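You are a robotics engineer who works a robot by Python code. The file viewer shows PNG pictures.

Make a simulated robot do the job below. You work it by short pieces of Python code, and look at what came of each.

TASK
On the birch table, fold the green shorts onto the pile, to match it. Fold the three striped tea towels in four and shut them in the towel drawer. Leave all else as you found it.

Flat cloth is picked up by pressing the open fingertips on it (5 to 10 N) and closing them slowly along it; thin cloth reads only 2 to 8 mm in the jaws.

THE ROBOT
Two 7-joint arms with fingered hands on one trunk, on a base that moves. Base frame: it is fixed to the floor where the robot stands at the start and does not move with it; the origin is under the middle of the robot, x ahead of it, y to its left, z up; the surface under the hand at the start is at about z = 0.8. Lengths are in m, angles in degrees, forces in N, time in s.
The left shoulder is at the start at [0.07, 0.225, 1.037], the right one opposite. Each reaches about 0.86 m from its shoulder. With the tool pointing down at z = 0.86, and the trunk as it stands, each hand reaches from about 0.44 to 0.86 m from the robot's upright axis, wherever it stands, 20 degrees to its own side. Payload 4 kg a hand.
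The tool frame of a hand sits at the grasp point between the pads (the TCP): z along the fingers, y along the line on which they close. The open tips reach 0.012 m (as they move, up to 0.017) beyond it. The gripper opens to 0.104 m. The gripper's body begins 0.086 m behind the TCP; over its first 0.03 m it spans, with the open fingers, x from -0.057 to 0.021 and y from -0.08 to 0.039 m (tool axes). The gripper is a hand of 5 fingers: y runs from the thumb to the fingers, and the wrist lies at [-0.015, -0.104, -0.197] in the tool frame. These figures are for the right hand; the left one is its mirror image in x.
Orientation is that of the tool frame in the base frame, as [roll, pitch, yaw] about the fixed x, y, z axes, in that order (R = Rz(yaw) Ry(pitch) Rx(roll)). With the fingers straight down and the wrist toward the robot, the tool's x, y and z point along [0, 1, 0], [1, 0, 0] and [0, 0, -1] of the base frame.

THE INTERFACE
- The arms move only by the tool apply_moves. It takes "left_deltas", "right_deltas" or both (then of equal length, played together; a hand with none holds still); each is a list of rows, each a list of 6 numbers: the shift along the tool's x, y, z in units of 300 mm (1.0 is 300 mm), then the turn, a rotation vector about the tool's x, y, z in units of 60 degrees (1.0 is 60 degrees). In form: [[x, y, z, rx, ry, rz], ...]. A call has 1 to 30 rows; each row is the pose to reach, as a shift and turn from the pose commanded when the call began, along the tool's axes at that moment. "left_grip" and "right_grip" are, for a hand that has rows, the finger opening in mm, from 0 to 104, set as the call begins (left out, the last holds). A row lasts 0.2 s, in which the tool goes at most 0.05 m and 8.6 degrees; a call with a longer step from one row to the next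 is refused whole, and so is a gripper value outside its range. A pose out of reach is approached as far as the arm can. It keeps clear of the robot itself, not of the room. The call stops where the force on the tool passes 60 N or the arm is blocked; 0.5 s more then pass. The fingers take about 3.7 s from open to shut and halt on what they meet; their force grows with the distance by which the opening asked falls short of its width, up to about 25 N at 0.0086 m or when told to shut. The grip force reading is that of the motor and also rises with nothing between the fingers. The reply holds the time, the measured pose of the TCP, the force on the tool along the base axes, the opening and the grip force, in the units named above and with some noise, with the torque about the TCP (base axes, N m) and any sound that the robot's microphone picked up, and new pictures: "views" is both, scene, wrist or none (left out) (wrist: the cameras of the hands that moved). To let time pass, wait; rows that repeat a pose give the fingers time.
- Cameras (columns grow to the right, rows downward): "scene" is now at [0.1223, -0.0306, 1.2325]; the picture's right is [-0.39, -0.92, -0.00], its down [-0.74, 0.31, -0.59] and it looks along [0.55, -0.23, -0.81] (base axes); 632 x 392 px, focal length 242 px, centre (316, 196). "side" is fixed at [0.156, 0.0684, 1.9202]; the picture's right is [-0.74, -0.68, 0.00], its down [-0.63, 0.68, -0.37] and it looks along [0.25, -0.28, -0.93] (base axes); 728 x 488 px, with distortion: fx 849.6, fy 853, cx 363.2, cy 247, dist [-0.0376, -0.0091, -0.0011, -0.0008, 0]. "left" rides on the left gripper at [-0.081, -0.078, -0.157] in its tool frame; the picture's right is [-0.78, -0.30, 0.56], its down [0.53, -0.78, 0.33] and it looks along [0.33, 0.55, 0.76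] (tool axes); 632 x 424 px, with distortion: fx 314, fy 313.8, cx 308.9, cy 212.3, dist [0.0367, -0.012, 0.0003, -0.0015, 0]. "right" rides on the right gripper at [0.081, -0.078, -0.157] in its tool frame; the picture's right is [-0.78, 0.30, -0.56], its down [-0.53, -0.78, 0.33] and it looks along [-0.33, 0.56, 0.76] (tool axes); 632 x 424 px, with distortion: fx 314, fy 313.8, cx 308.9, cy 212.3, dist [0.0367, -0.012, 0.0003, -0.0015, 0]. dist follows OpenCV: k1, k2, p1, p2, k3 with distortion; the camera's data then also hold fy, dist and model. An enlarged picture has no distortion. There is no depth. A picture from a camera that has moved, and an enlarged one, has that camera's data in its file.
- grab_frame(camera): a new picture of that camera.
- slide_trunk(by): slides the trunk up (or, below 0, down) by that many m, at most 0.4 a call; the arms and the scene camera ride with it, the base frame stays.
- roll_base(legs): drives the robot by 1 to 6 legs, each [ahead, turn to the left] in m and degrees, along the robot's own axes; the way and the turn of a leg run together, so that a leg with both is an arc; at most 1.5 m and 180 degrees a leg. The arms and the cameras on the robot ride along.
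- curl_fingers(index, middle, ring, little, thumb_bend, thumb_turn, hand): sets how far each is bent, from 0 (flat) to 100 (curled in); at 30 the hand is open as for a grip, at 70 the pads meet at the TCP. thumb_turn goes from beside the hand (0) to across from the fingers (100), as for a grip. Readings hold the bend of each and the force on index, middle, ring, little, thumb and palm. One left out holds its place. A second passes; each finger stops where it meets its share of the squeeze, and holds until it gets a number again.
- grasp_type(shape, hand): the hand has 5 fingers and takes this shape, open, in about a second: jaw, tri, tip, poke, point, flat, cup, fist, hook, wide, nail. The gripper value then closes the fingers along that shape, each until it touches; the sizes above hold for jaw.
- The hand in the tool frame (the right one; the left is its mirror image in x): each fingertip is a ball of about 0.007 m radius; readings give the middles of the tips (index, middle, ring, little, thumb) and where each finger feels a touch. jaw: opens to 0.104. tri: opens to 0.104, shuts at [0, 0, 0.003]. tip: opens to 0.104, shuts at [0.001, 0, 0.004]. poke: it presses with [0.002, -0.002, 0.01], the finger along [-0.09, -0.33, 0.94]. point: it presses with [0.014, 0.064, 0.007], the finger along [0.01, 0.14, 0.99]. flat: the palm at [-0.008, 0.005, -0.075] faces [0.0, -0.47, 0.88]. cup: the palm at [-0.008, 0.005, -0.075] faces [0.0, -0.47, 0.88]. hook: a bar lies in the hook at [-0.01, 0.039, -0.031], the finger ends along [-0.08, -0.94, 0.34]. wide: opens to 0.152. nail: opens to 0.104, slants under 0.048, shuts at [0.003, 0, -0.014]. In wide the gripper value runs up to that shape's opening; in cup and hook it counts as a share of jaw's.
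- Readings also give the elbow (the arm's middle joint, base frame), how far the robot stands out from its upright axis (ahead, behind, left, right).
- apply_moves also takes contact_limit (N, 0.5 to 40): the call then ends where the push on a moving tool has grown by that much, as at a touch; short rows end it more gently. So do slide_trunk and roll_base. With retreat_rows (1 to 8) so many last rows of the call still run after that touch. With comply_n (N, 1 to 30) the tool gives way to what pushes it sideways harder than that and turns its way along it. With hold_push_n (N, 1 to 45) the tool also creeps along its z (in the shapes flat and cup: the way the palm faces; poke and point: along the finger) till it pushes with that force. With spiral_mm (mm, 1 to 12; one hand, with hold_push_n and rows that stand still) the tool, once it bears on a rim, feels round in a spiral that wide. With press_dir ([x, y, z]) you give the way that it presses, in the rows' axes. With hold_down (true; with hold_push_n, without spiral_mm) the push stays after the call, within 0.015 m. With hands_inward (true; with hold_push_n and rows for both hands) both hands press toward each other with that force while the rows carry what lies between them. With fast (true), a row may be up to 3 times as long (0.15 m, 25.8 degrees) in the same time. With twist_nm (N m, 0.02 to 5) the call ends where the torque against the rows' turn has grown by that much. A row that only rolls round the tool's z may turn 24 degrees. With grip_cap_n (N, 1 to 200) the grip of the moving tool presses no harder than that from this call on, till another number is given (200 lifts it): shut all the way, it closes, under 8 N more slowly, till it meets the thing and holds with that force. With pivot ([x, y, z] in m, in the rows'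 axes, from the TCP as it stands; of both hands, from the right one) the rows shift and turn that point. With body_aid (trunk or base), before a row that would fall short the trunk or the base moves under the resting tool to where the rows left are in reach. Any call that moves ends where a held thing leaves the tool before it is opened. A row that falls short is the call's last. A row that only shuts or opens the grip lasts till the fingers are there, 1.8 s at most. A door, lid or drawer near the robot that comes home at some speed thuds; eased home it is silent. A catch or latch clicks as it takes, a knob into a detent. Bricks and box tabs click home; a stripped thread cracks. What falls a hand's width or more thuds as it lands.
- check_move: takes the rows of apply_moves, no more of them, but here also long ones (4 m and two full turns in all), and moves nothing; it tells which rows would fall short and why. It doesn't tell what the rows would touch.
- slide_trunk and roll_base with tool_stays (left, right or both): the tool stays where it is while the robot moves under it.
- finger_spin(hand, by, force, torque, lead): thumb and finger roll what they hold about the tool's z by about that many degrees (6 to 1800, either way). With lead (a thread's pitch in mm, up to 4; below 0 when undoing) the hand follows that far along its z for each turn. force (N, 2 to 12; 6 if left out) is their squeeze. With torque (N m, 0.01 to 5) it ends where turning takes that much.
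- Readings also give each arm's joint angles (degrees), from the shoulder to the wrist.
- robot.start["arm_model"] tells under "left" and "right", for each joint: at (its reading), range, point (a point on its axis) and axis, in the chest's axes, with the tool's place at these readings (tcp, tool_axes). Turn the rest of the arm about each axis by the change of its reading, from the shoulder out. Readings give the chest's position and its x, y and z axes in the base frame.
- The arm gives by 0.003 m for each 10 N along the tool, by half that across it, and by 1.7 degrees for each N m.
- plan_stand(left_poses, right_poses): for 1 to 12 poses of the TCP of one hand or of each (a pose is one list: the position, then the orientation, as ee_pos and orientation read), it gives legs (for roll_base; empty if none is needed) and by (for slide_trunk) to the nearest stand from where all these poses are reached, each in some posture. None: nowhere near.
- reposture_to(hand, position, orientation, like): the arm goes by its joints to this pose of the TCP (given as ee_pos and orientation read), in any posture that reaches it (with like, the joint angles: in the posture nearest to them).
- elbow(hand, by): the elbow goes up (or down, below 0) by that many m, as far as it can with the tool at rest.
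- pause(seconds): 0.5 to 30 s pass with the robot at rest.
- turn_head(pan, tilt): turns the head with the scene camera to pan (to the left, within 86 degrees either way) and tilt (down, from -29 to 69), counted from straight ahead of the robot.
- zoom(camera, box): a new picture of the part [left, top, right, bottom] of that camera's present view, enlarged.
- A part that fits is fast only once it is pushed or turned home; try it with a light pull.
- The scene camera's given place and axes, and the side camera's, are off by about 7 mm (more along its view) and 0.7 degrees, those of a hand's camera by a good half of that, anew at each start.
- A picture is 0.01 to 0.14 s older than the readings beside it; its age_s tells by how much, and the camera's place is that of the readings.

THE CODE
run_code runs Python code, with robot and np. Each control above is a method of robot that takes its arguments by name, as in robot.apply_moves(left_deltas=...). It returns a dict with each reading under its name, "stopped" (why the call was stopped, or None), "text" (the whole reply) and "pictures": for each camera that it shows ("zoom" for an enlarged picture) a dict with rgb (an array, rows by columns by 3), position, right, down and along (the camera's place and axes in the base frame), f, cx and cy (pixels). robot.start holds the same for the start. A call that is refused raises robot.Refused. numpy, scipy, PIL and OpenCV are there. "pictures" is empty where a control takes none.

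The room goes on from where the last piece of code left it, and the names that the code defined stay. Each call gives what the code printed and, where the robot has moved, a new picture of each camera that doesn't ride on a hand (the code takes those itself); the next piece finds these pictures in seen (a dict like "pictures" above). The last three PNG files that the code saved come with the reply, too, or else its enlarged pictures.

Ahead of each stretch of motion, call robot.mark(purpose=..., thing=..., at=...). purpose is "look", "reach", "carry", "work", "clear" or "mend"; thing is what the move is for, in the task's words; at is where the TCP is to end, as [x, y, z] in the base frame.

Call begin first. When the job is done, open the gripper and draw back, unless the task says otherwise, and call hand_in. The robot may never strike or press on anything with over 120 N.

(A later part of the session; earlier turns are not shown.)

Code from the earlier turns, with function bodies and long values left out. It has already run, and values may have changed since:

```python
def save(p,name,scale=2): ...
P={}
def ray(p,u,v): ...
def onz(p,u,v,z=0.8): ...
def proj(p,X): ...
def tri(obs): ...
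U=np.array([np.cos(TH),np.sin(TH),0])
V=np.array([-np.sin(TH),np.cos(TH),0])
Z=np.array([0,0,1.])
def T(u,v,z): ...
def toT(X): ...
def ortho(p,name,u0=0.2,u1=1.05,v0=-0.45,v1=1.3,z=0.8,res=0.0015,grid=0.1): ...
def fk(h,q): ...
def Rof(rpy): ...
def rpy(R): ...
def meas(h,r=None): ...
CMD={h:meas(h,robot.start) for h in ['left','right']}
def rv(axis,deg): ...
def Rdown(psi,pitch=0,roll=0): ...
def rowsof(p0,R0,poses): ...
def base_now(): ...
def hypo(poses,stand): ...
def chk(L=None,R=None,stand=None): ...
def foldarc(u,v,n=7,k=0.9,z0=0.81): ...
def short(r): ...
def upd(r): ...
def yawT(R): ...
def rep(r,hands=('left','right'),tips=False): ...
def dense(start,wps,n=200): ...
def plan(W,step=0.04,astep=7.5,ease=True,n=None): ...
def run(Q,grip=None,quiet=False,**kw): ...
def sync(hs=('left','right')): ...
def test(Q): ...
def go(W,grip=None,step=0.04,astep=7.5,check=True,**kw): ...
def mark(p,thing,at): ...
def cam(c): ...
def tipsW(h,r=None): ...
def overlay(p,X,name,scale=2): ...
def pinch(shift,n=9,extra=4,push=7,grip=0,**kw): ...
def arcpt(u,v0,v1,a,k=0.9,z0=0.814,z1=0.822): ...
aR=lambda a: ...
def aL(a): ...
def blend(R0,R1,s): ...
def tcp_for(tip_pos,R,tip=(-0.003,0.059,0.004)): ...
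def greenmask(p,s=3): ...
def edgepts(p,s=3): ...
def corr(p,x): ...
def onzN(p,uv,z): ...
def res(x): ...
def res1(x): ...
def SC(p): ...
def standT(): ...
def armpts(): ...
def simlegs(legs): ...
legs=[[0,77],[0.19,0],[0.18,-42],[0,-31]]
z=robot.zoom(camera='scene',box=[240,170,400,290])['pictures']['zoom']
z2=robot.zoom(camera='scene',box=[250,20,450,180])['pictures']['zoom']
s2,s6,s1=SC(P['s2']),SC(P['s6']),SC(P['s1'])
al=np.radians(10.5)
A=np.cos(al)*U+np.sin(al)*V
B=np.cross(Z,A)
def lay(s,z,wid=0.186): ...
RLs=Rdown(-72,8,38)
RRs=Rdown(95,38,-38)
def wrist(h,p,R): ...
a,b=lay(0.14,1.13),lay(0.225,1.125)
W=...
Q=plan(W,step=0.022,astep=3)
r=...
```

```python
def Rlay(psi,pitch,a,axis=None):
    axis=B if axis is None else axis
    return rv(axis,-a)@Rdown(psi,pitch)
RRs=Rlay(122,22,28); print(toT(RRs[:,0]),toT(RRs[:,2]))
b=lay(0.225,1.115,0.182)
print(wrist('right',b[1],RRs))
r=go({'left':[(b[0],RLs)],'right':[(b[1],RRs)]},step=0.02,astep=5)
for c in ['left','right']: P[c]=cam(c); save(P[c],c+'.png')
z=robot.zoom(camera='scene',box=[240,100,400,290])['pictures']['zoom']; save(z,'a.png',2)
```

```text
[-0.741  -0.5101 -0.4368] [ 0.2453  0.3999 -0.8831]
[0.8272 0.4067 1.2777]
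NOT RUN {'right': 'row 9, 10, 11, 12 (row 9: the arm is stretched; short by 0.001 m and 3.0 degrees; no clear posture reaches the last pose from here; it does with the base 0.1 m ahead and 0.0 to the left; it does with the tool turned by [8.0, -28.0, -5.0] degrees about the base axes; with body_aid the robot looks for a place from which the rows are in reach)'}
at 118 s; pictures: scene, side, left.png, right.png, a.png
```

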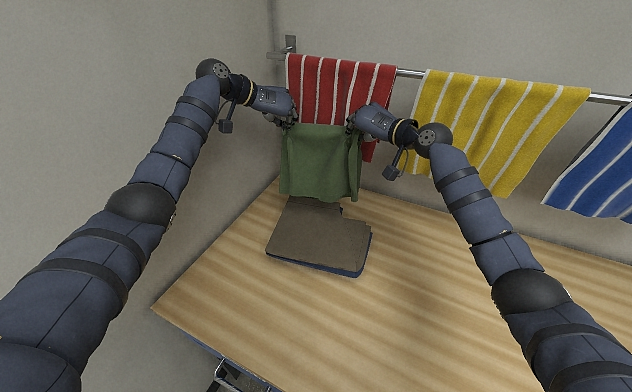

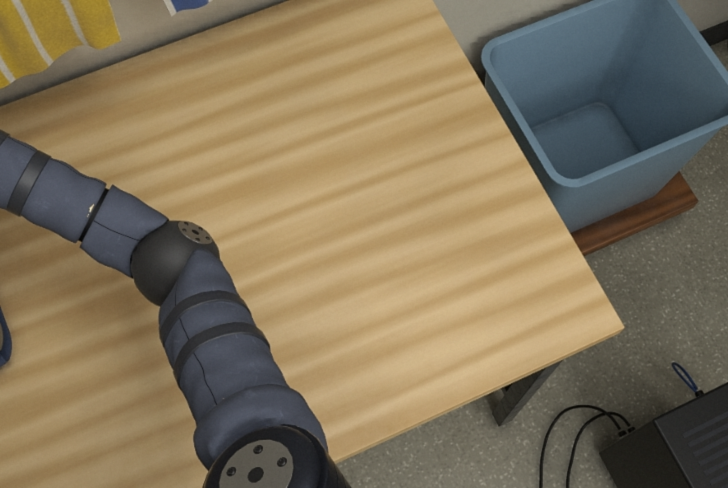

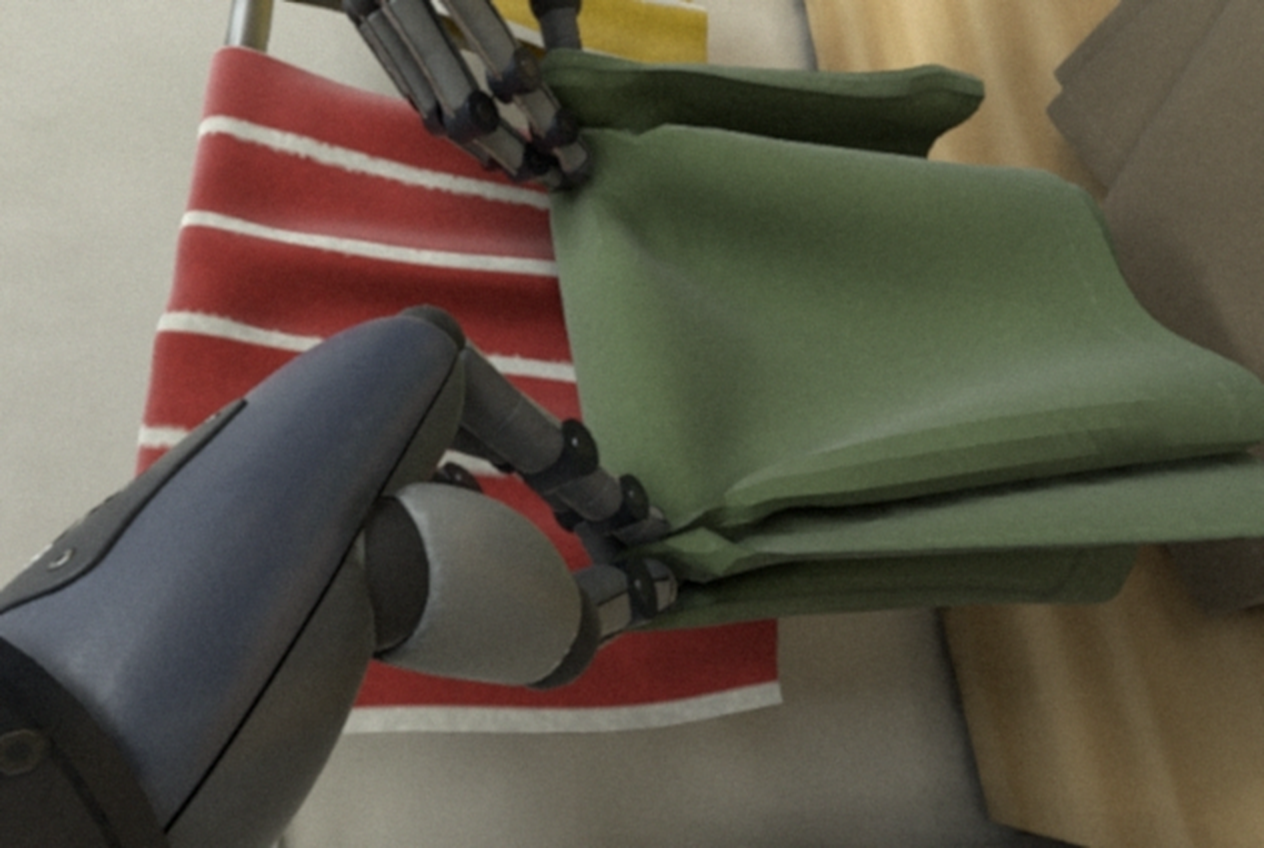

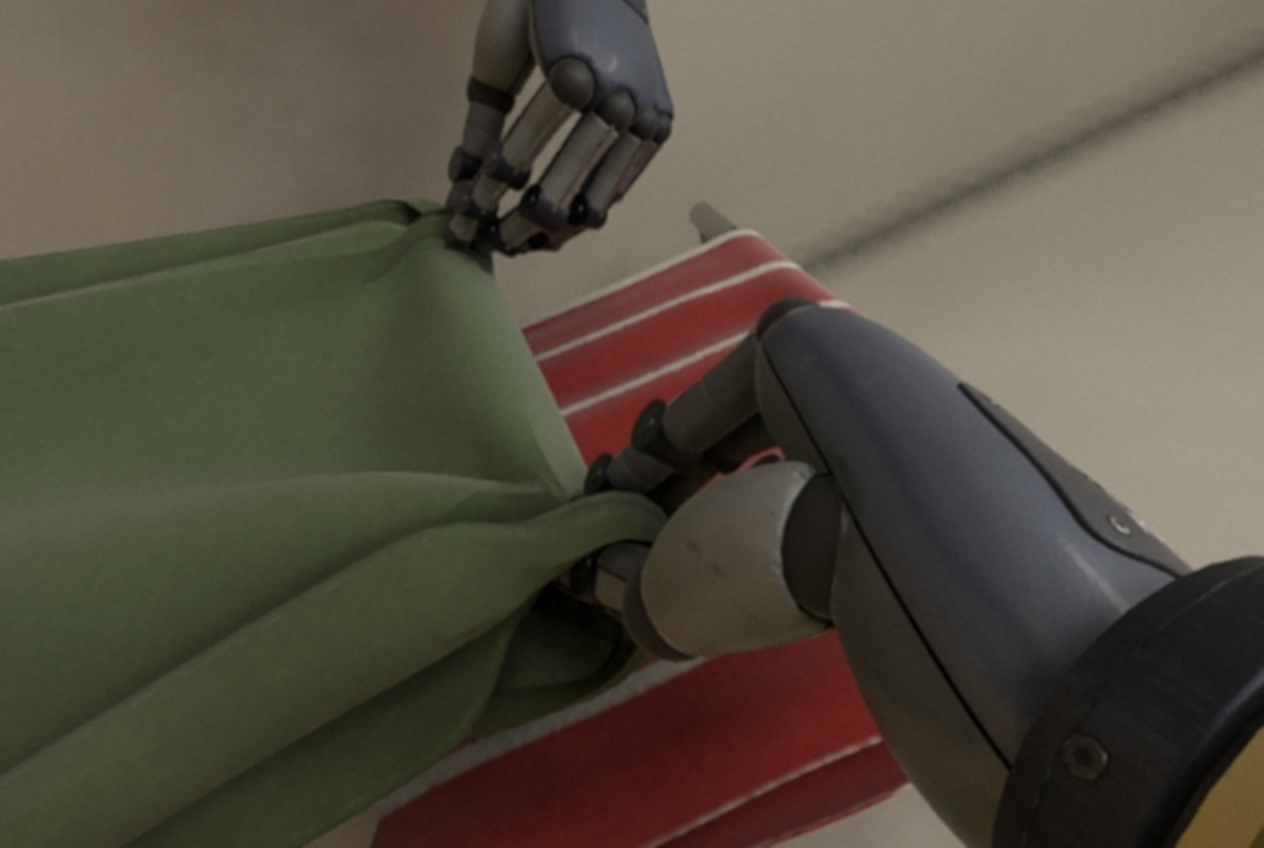

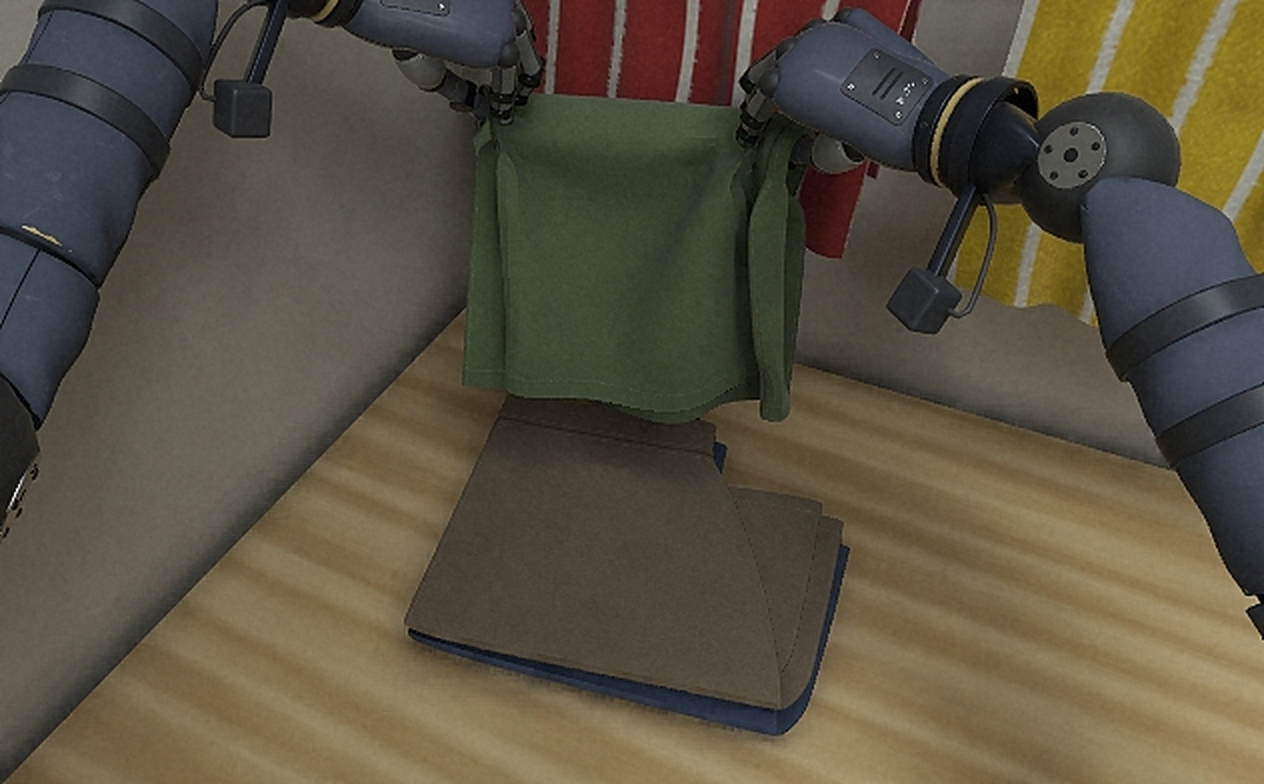

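```python
b=lay(0.222,1.115,0.182)
for ps,pi,a in [(122,15,38),(120,12,42),(118,15,45),(116,12,48),(112,15,45)]:
    RRs=Rlay(ps,pi,a); Q=plan({'left':[(b[0],RLs)],'right':[(b[1],RRs)]},step=0.02,astep=5); t_=test(Q)
    print(ps,pi,a,toT(RRs[:,0]),wrist('right',b[1],RRs),{k:v[:70] for k,v in t_.items()})
    if not t_: break
if not t_:
    r=run(Q)
    for c in ['left','right']: P[c]=cam(c); save(P[c],c+'.png')
    z=robot.zoom(camera='scene',box=[240,100,400,290])['pictures']['zoom']; save(z,'a.png',2)
```

```text
122 15 38 [-0.6541 -0.494  -0.5728] [0.776  0.415  1.2865] {}
t 120.6 stopped: None
  left T [0.7631 0.7356 1.1147] err mm [-0.2  0.2 -0.3] ang 0.4 F [ 1.7 -0.4 -1.6] gap 0.0 gf 25.6 [0.1, 0.0, 0.0, 0.0, 0.1, 0.1] q [72.4, 19.6, -26.4, 51.7, 73.0, -73.4, -86.7] elb [0.34 0.77 1.14]
  right T [0.7952 0.5567 1.1154] err mm [-1.2  0.2  0.4] ang 0.1 F [-0.6  0.9 -0.8] gap 0.0 gf 24.3 [0.0, 0.0, 0.0, 0.0, 0.0, 0.0] q [88.5, -0.6, -43.9, 23.1, 85.4, -76.5, -105.4] elb [0.51 0.26 1.22]
  * left joints allow a turn about the tool's z of : [30.0, -210.0]
  * right joints allow a turn about the tool's z of : [170.0, 0.0]
at 121 s; pictures: scene, side, left.png, right.png, a.png
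```

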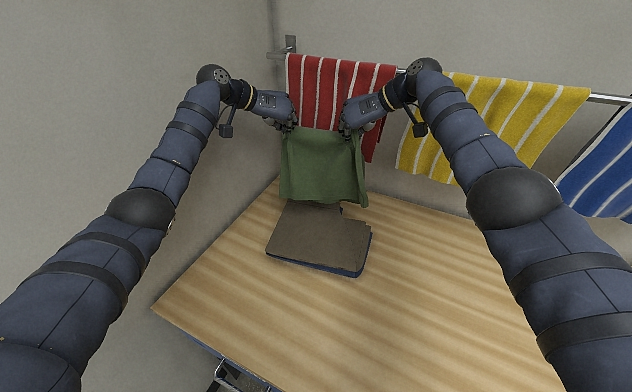

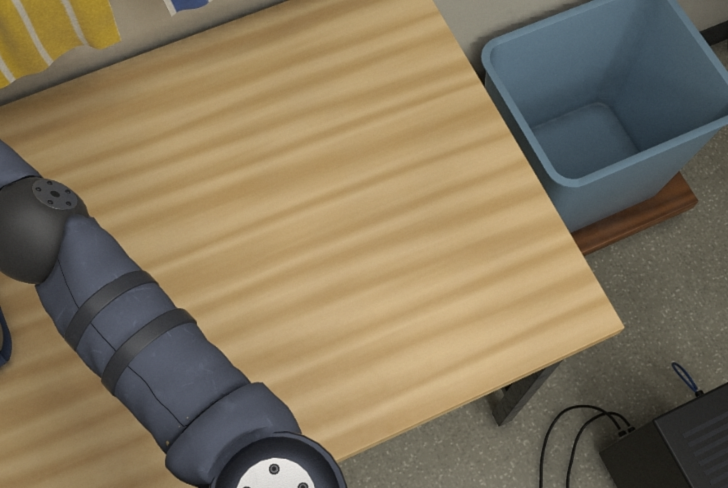

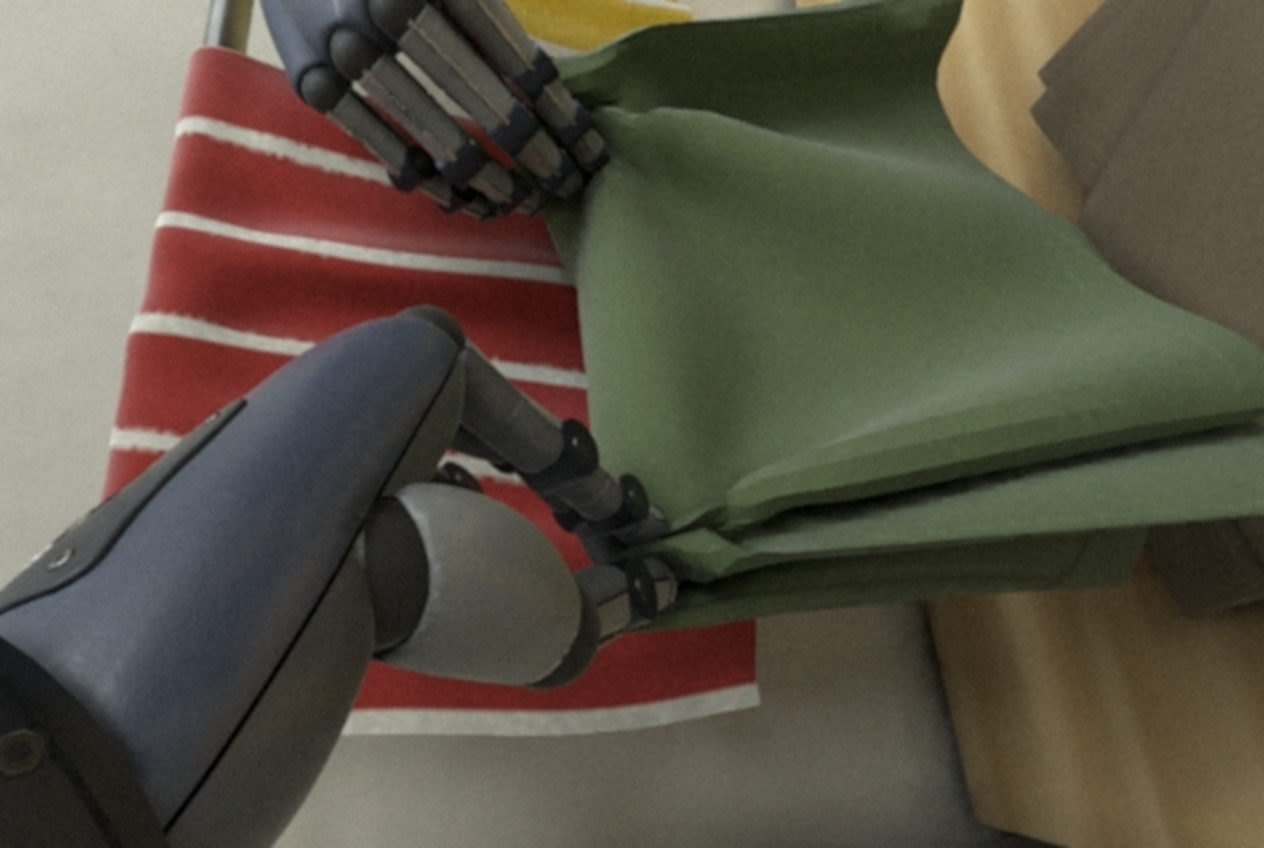

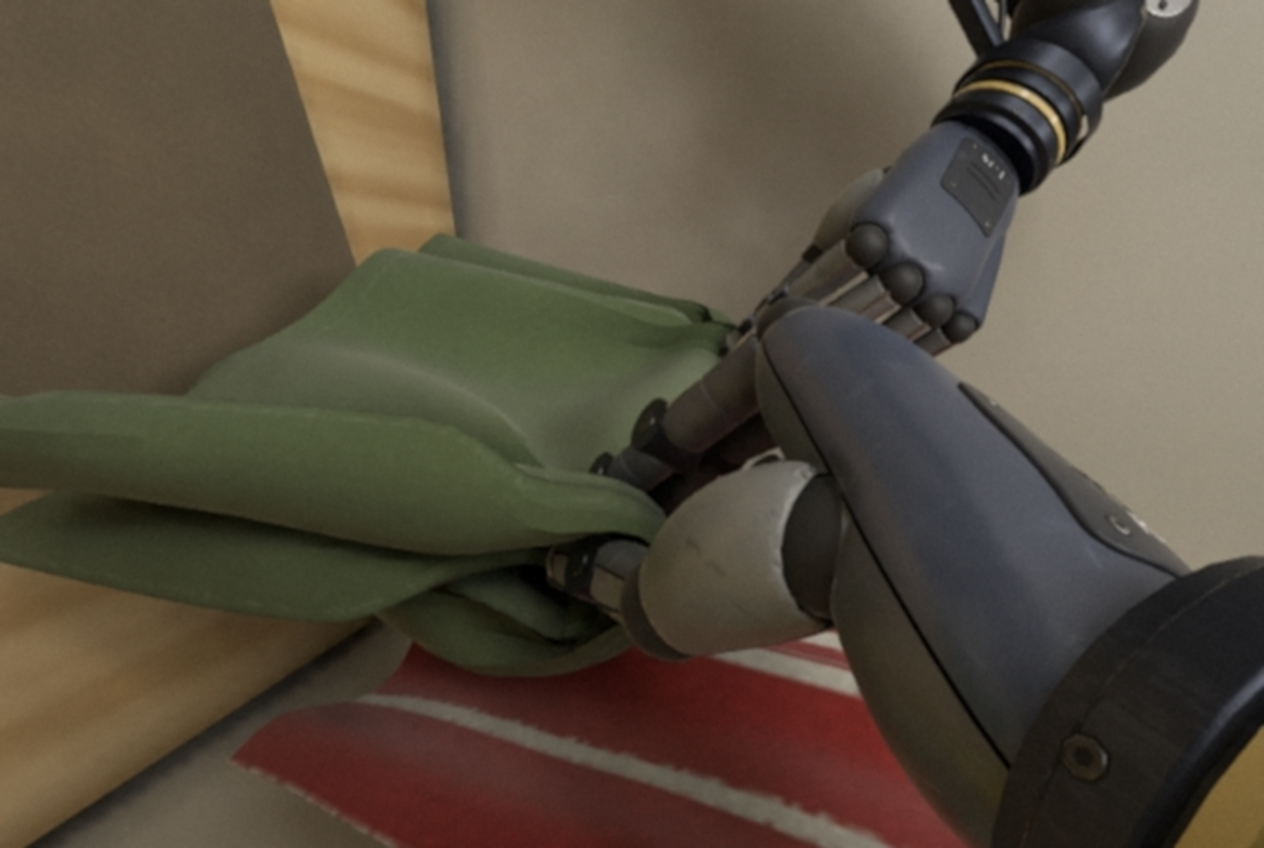

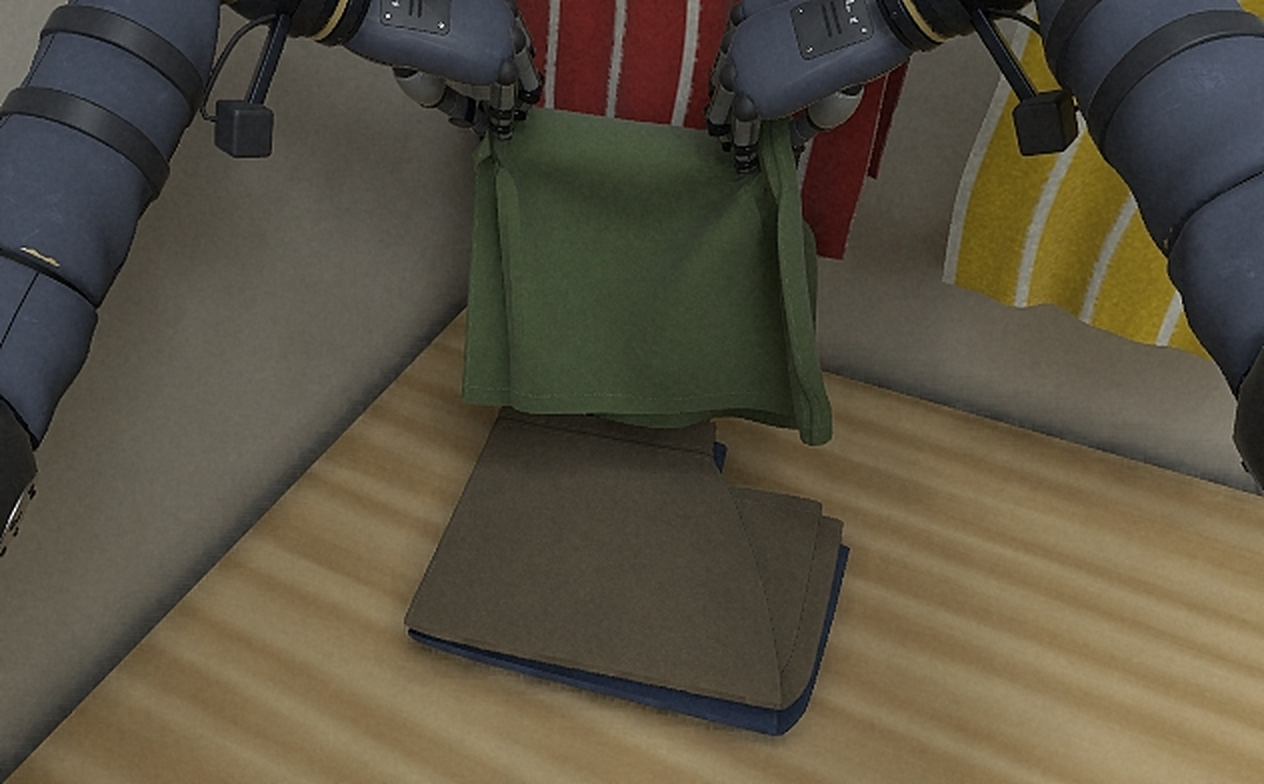

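```python
pts=[(0.224,1.08),(0.207,1.048),(0.178,1.015),(0.135,0.975)]
Rs=[Rlay(122,15,38),Rlay(122,18,36),Rlay(122,22,34),Rlay(120,28,32)]
W={'left':[(lay(s,z_,0.182)[0],RLs) for s,z_ in pts],'right':[(lay(s,z_,0.183)[1],R) for (s,z_),R in zip(pts,Rs)]}
mark('carry','the green shorts',lay(0,0.85)[0])
r=go(W,step=0.014,astep=4)
for c in ['left','right']: P[c]=cam(c); save(P[c],c+'.png')
z=robot.zoom(camera='scene',box=[240,130,400,300])['pictures']['zoom']; save(z,'a.png',2)
```

```text
t 124.4 stopped: None
  left T [0.6774 0.7196 0.9759] err mm [-0.4 -0.   0.9] ang 0.3 F [ 2.2  0.7 -0.1] gap 0.0 gf 25.3 [0.0, 0.0, 0.0, 0.0, 0.1, 0.1] q [43.9, 28.9, -22.8, 80.4, 73.0, -65.4, -82.9] elb [0.24 0.79 1.02]
  right T [0.7112 0.5397 0.9755] err mm [0.2 0.  0.5] ang 0.4 F [-0.2  1.7  1.4] gap 0.0 gf 24.9 [0.0, 0.0, 0.0, 0.0, 0.0, 0.0] q [61.4, 10.8, -40.0, 53.3, 92.4, -74.5, -100.7] elb [0.5  0.19 1.07]
  * left joints allow a turn about the tool's z of : [140.0, -90.0]
  * right joints allow a turn about the tool's z of : [130.0, -80.0]
at 125 s; pictures: scene, side, left.png, right.png, a.png
```

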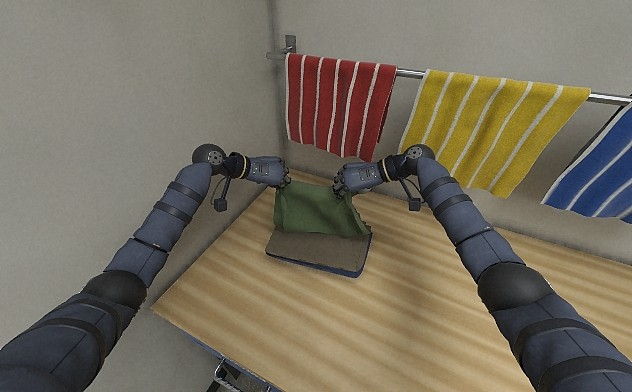

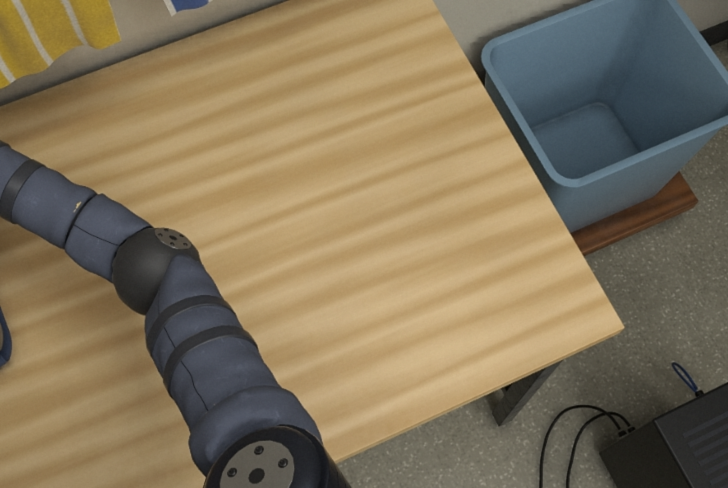

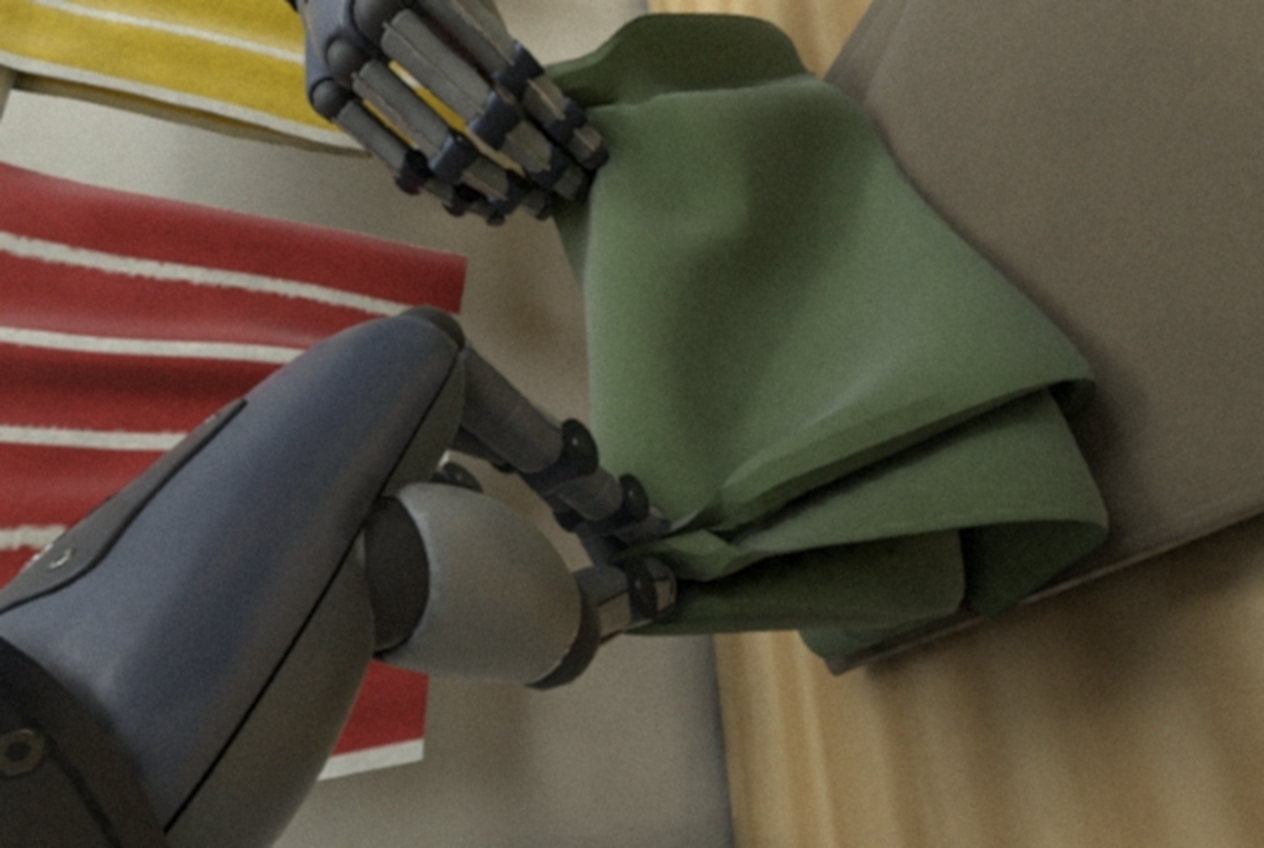

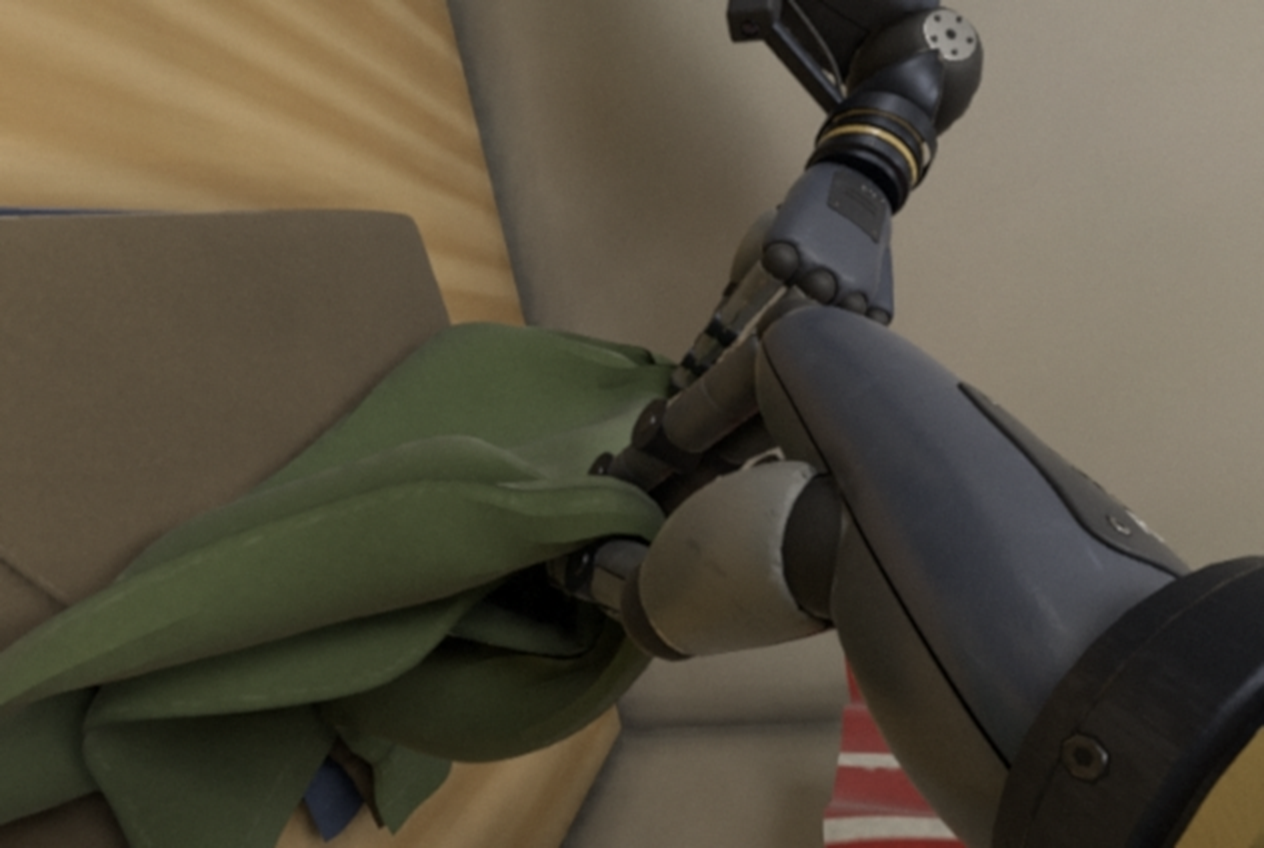

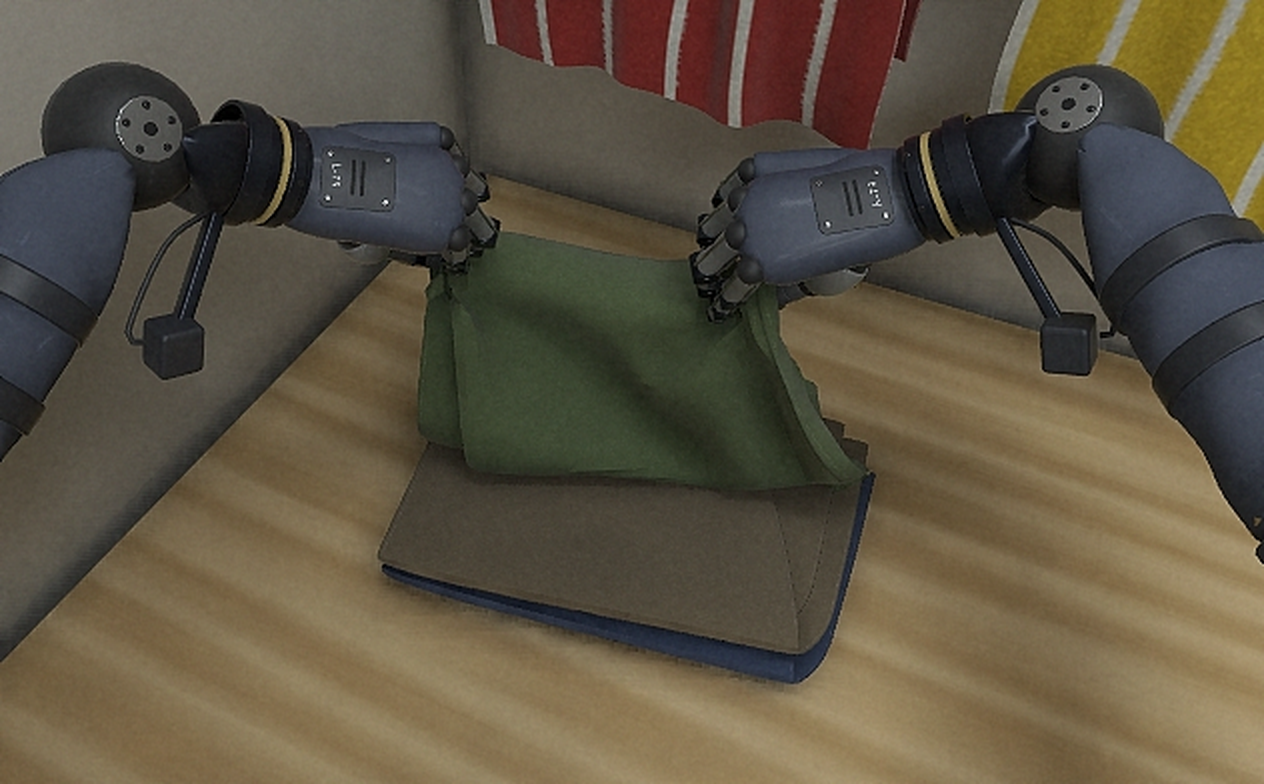

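```python
pts=[(0.09,0.95),(0.045,0.915),(0.012,0.885)]
Rs=[Rlay(117,32,31),Rlay(113,35,30),Rlay(109,36,30)]
RLe=[RLs,Rdown(-73,11,37),Rdown(-74,14,36)]
W={'left':[(lay(s,z_,0.182)[0],R) for (s,z_),R in zip(pts,RLe)],'right':[(lay(s,z_,0.184)[1],R) for (s,z_),R in zip(pts,Rs)]}
print(wrist('left',*W['left'][-1]),wrist('right',*W['right'][-1]))
r=go(W,step=0.014,astep=4)
for c in ['left','right']: P[c]=cam(c); save(P[c],c+'.png')
z=robot.zoom(camera='scene',box=[240,150,400,300])['pictures']['zoom']; save(z,'a.png',2)
```

```text
[0.4181 0.8047 1.023 ] [0.6155 0.3221 0.9923]
t 128.0 stopped: None
  left T [0.5567 0.6969 0.8857] err mm [-0.1 -0.3  0.7] ang 0.2 F [ 0.4 -0.4  0.9] gap 0.0 gf 24.5 [0.0, 0.0, 0.0, 0.0, 0.1, 0.0] q [16.3, 37.0, -14.8, 98.6, 82.5, -57.6, -88.6] elb [0.11 0.8  0.96]
  right T [0.5906 0.5157 0.8856] err mm [ 0.2 -0.5  0.6] ang 0.3 F [0.8 1.7 1.5] gap 0.0 gf 24.6 [0.0, 0.1, 0.0, 0.0, 0.0, 0.0] q [31.6, 20.6, -35.9, 84.5, 94.5, -58.8, -96.6] elb [0.4  0.1  0.96]
  * left joints allow a turn about the tool's z of : [220.0, -80.0]
  * right joints allow a turn about the tool's z of : [90.0, -240.0]
at 128 s; pictures: scene, side, left.png, right.png, a.png
```

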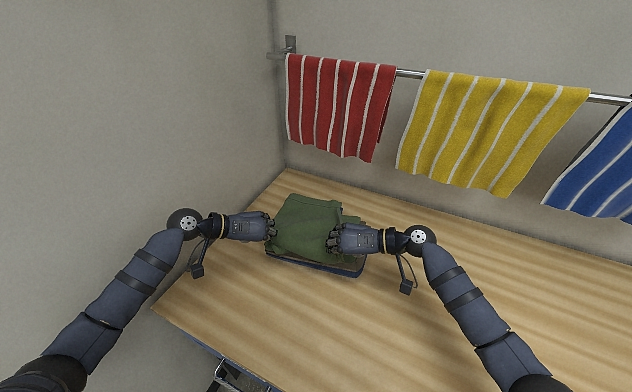

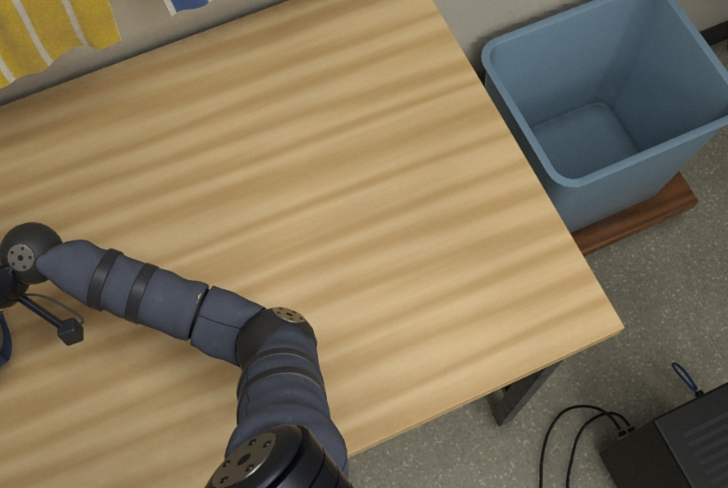

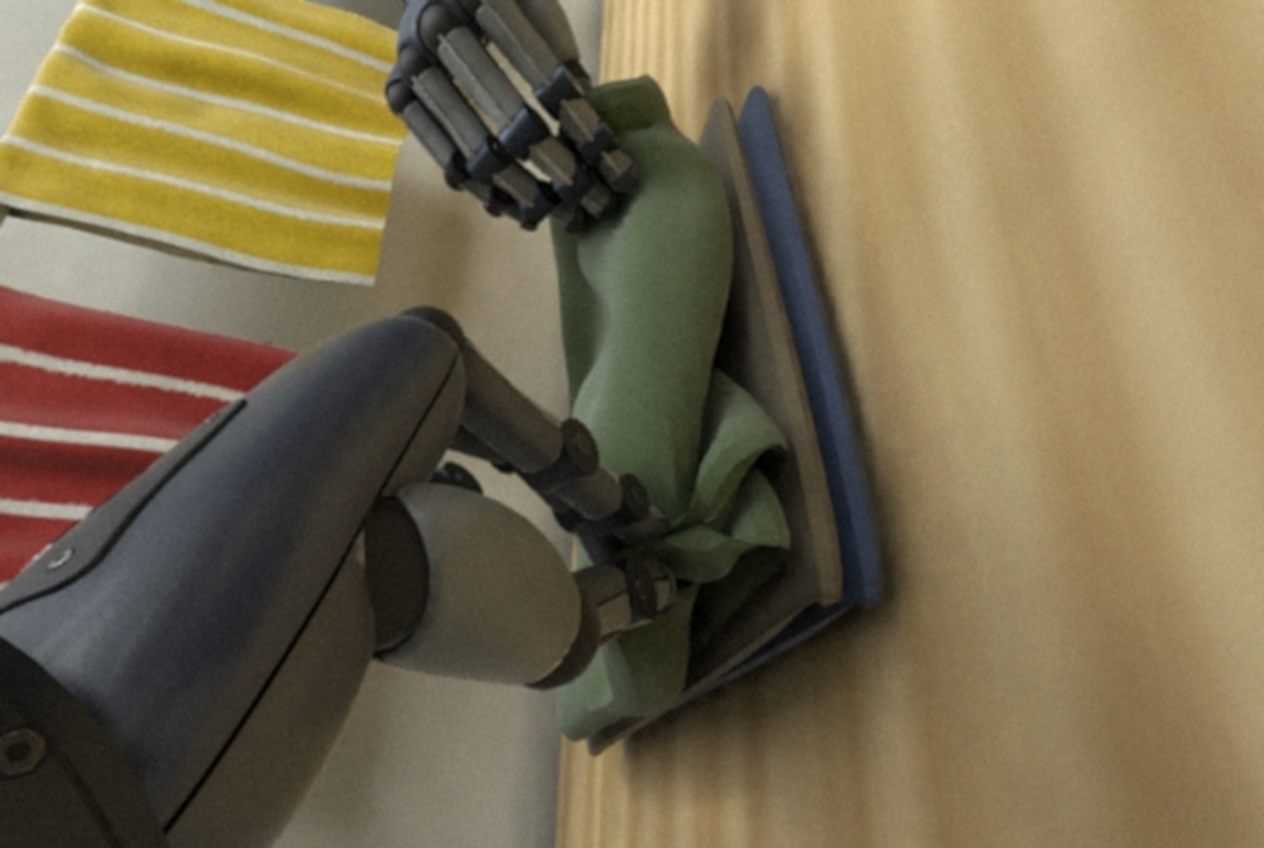

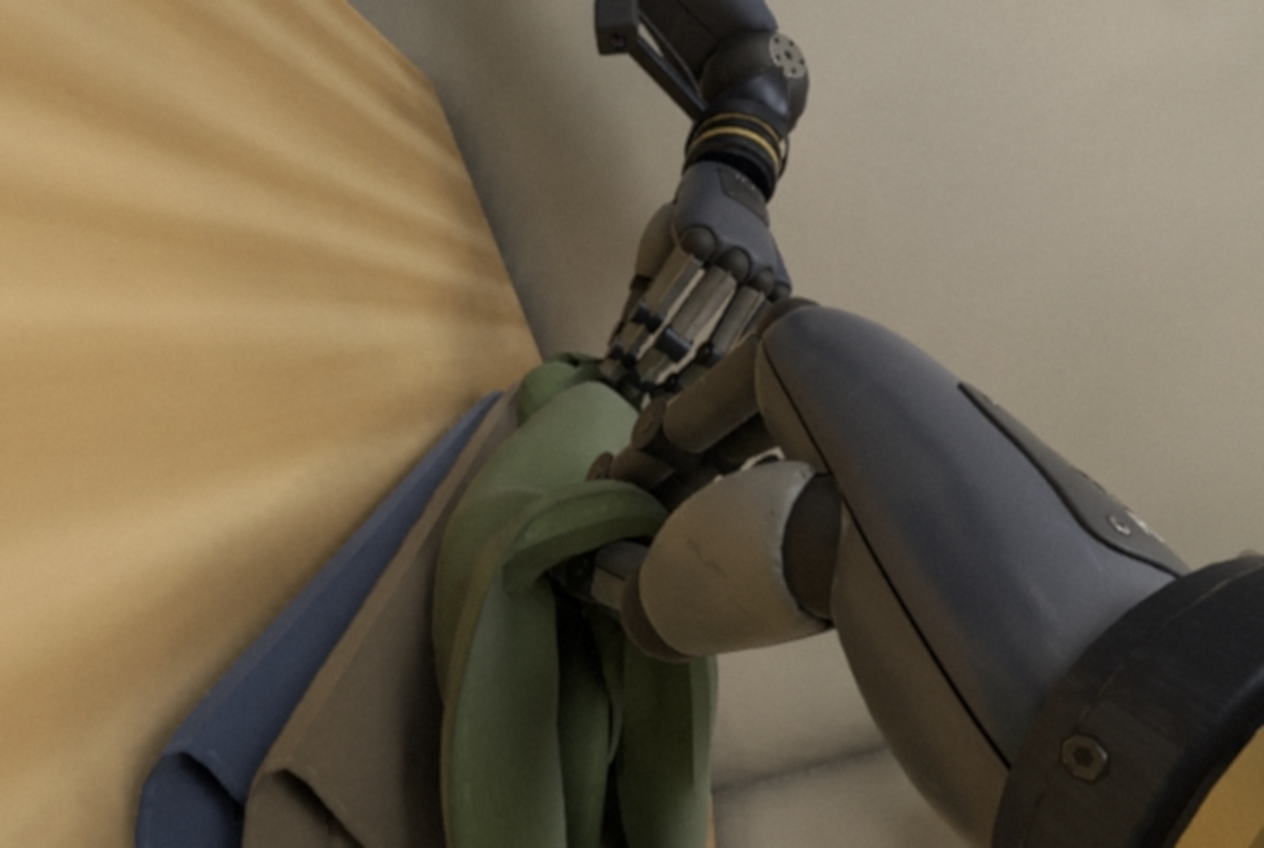

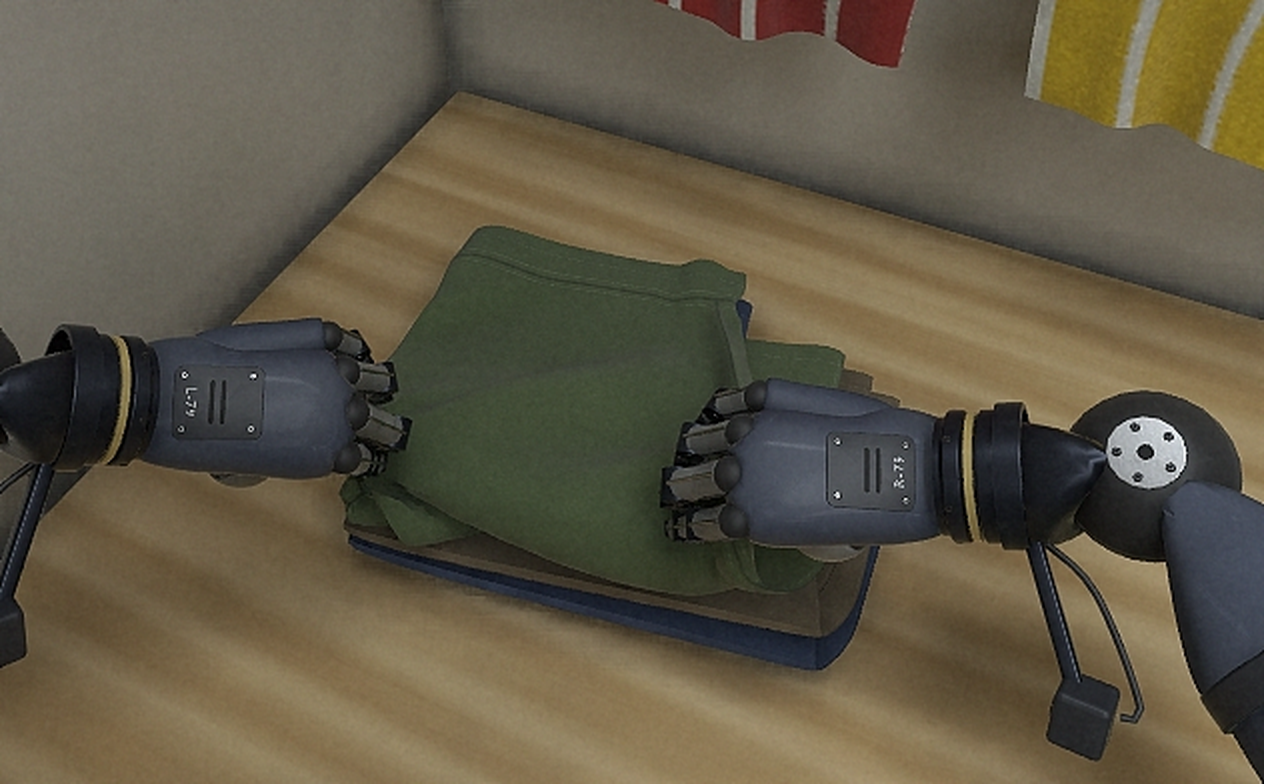

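```python
RLf=Rdown(-76,18,40); RRf=Rlay(104,36,34)
W={'left':[(lay(-0.012,0.872)[0],RLf),(lay(-0.016,0.858)[0]+0.002*B,RLf)],'right':[(lay(-0.006,0.874,0.185)[1],RRf),(lay(-0.009,0.86,0.185)[1],RRf)]}
print(wrist('left',*W['left'][-1]),wrist('right',*W['right'][-1]),[toT(p+R@np.array([s*0.081,-0.078,-0.157])) for s,(p,R) in [(-1,W['left'][-1]),(1,W['right'][-1])]])
r=go(W,step=0.009,astep=3)
for c in ['left','right']: P[c]=cam(c); save(P[c],c+'.png')
z=robot.zoom(camera='scene',box=[240,170,400,300])['pictures']['zoom']; save(z,'a.png',2)
```

```text
[0.3813 0.8103 0.9786] [0.5742 0.3102 0.9566] [array([0.3477, 0.7471, 0.8988]), array([0.4962, 0.335 , 0.8874])]
t 130.0 stopped: None
  left T [0.5282 0.6936 0.8586] err mm [-0.7 -0.4  0.6] ang 0.2 F [ 0.9 -1.   2. ] gap 0.0 gf 24.3 [0.0, 0.1, 0.1, 0.0, 0.0, 0.0] q [6.6, 36.1, -9.8, 99.2, 90.2, -53.8, -101.3] elb [0.07 0.79 0.95]
  right T [0.5695 0.511  0.8611] err mm [-0.4 -0.5  1.1] ang 0.3 F [-0.5  0.3  4.3] gap 0.0 gf 25.1 [0.1, 0.1, 0.0, 0.0, 0.0, 0.1] q [22.6, 21.4, -34.4, 90.2, 92.4, -50.9, -101.8] elb [0.36 0.09 0.93]
  * left joints allow a turn about the tool's z of : [230.0, -80.0]
  * right joints allow a turn about the tool's z of : [80.0, -240.0]
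at 130 s; pictures: scene, side, left.png, right.png, a.png
```

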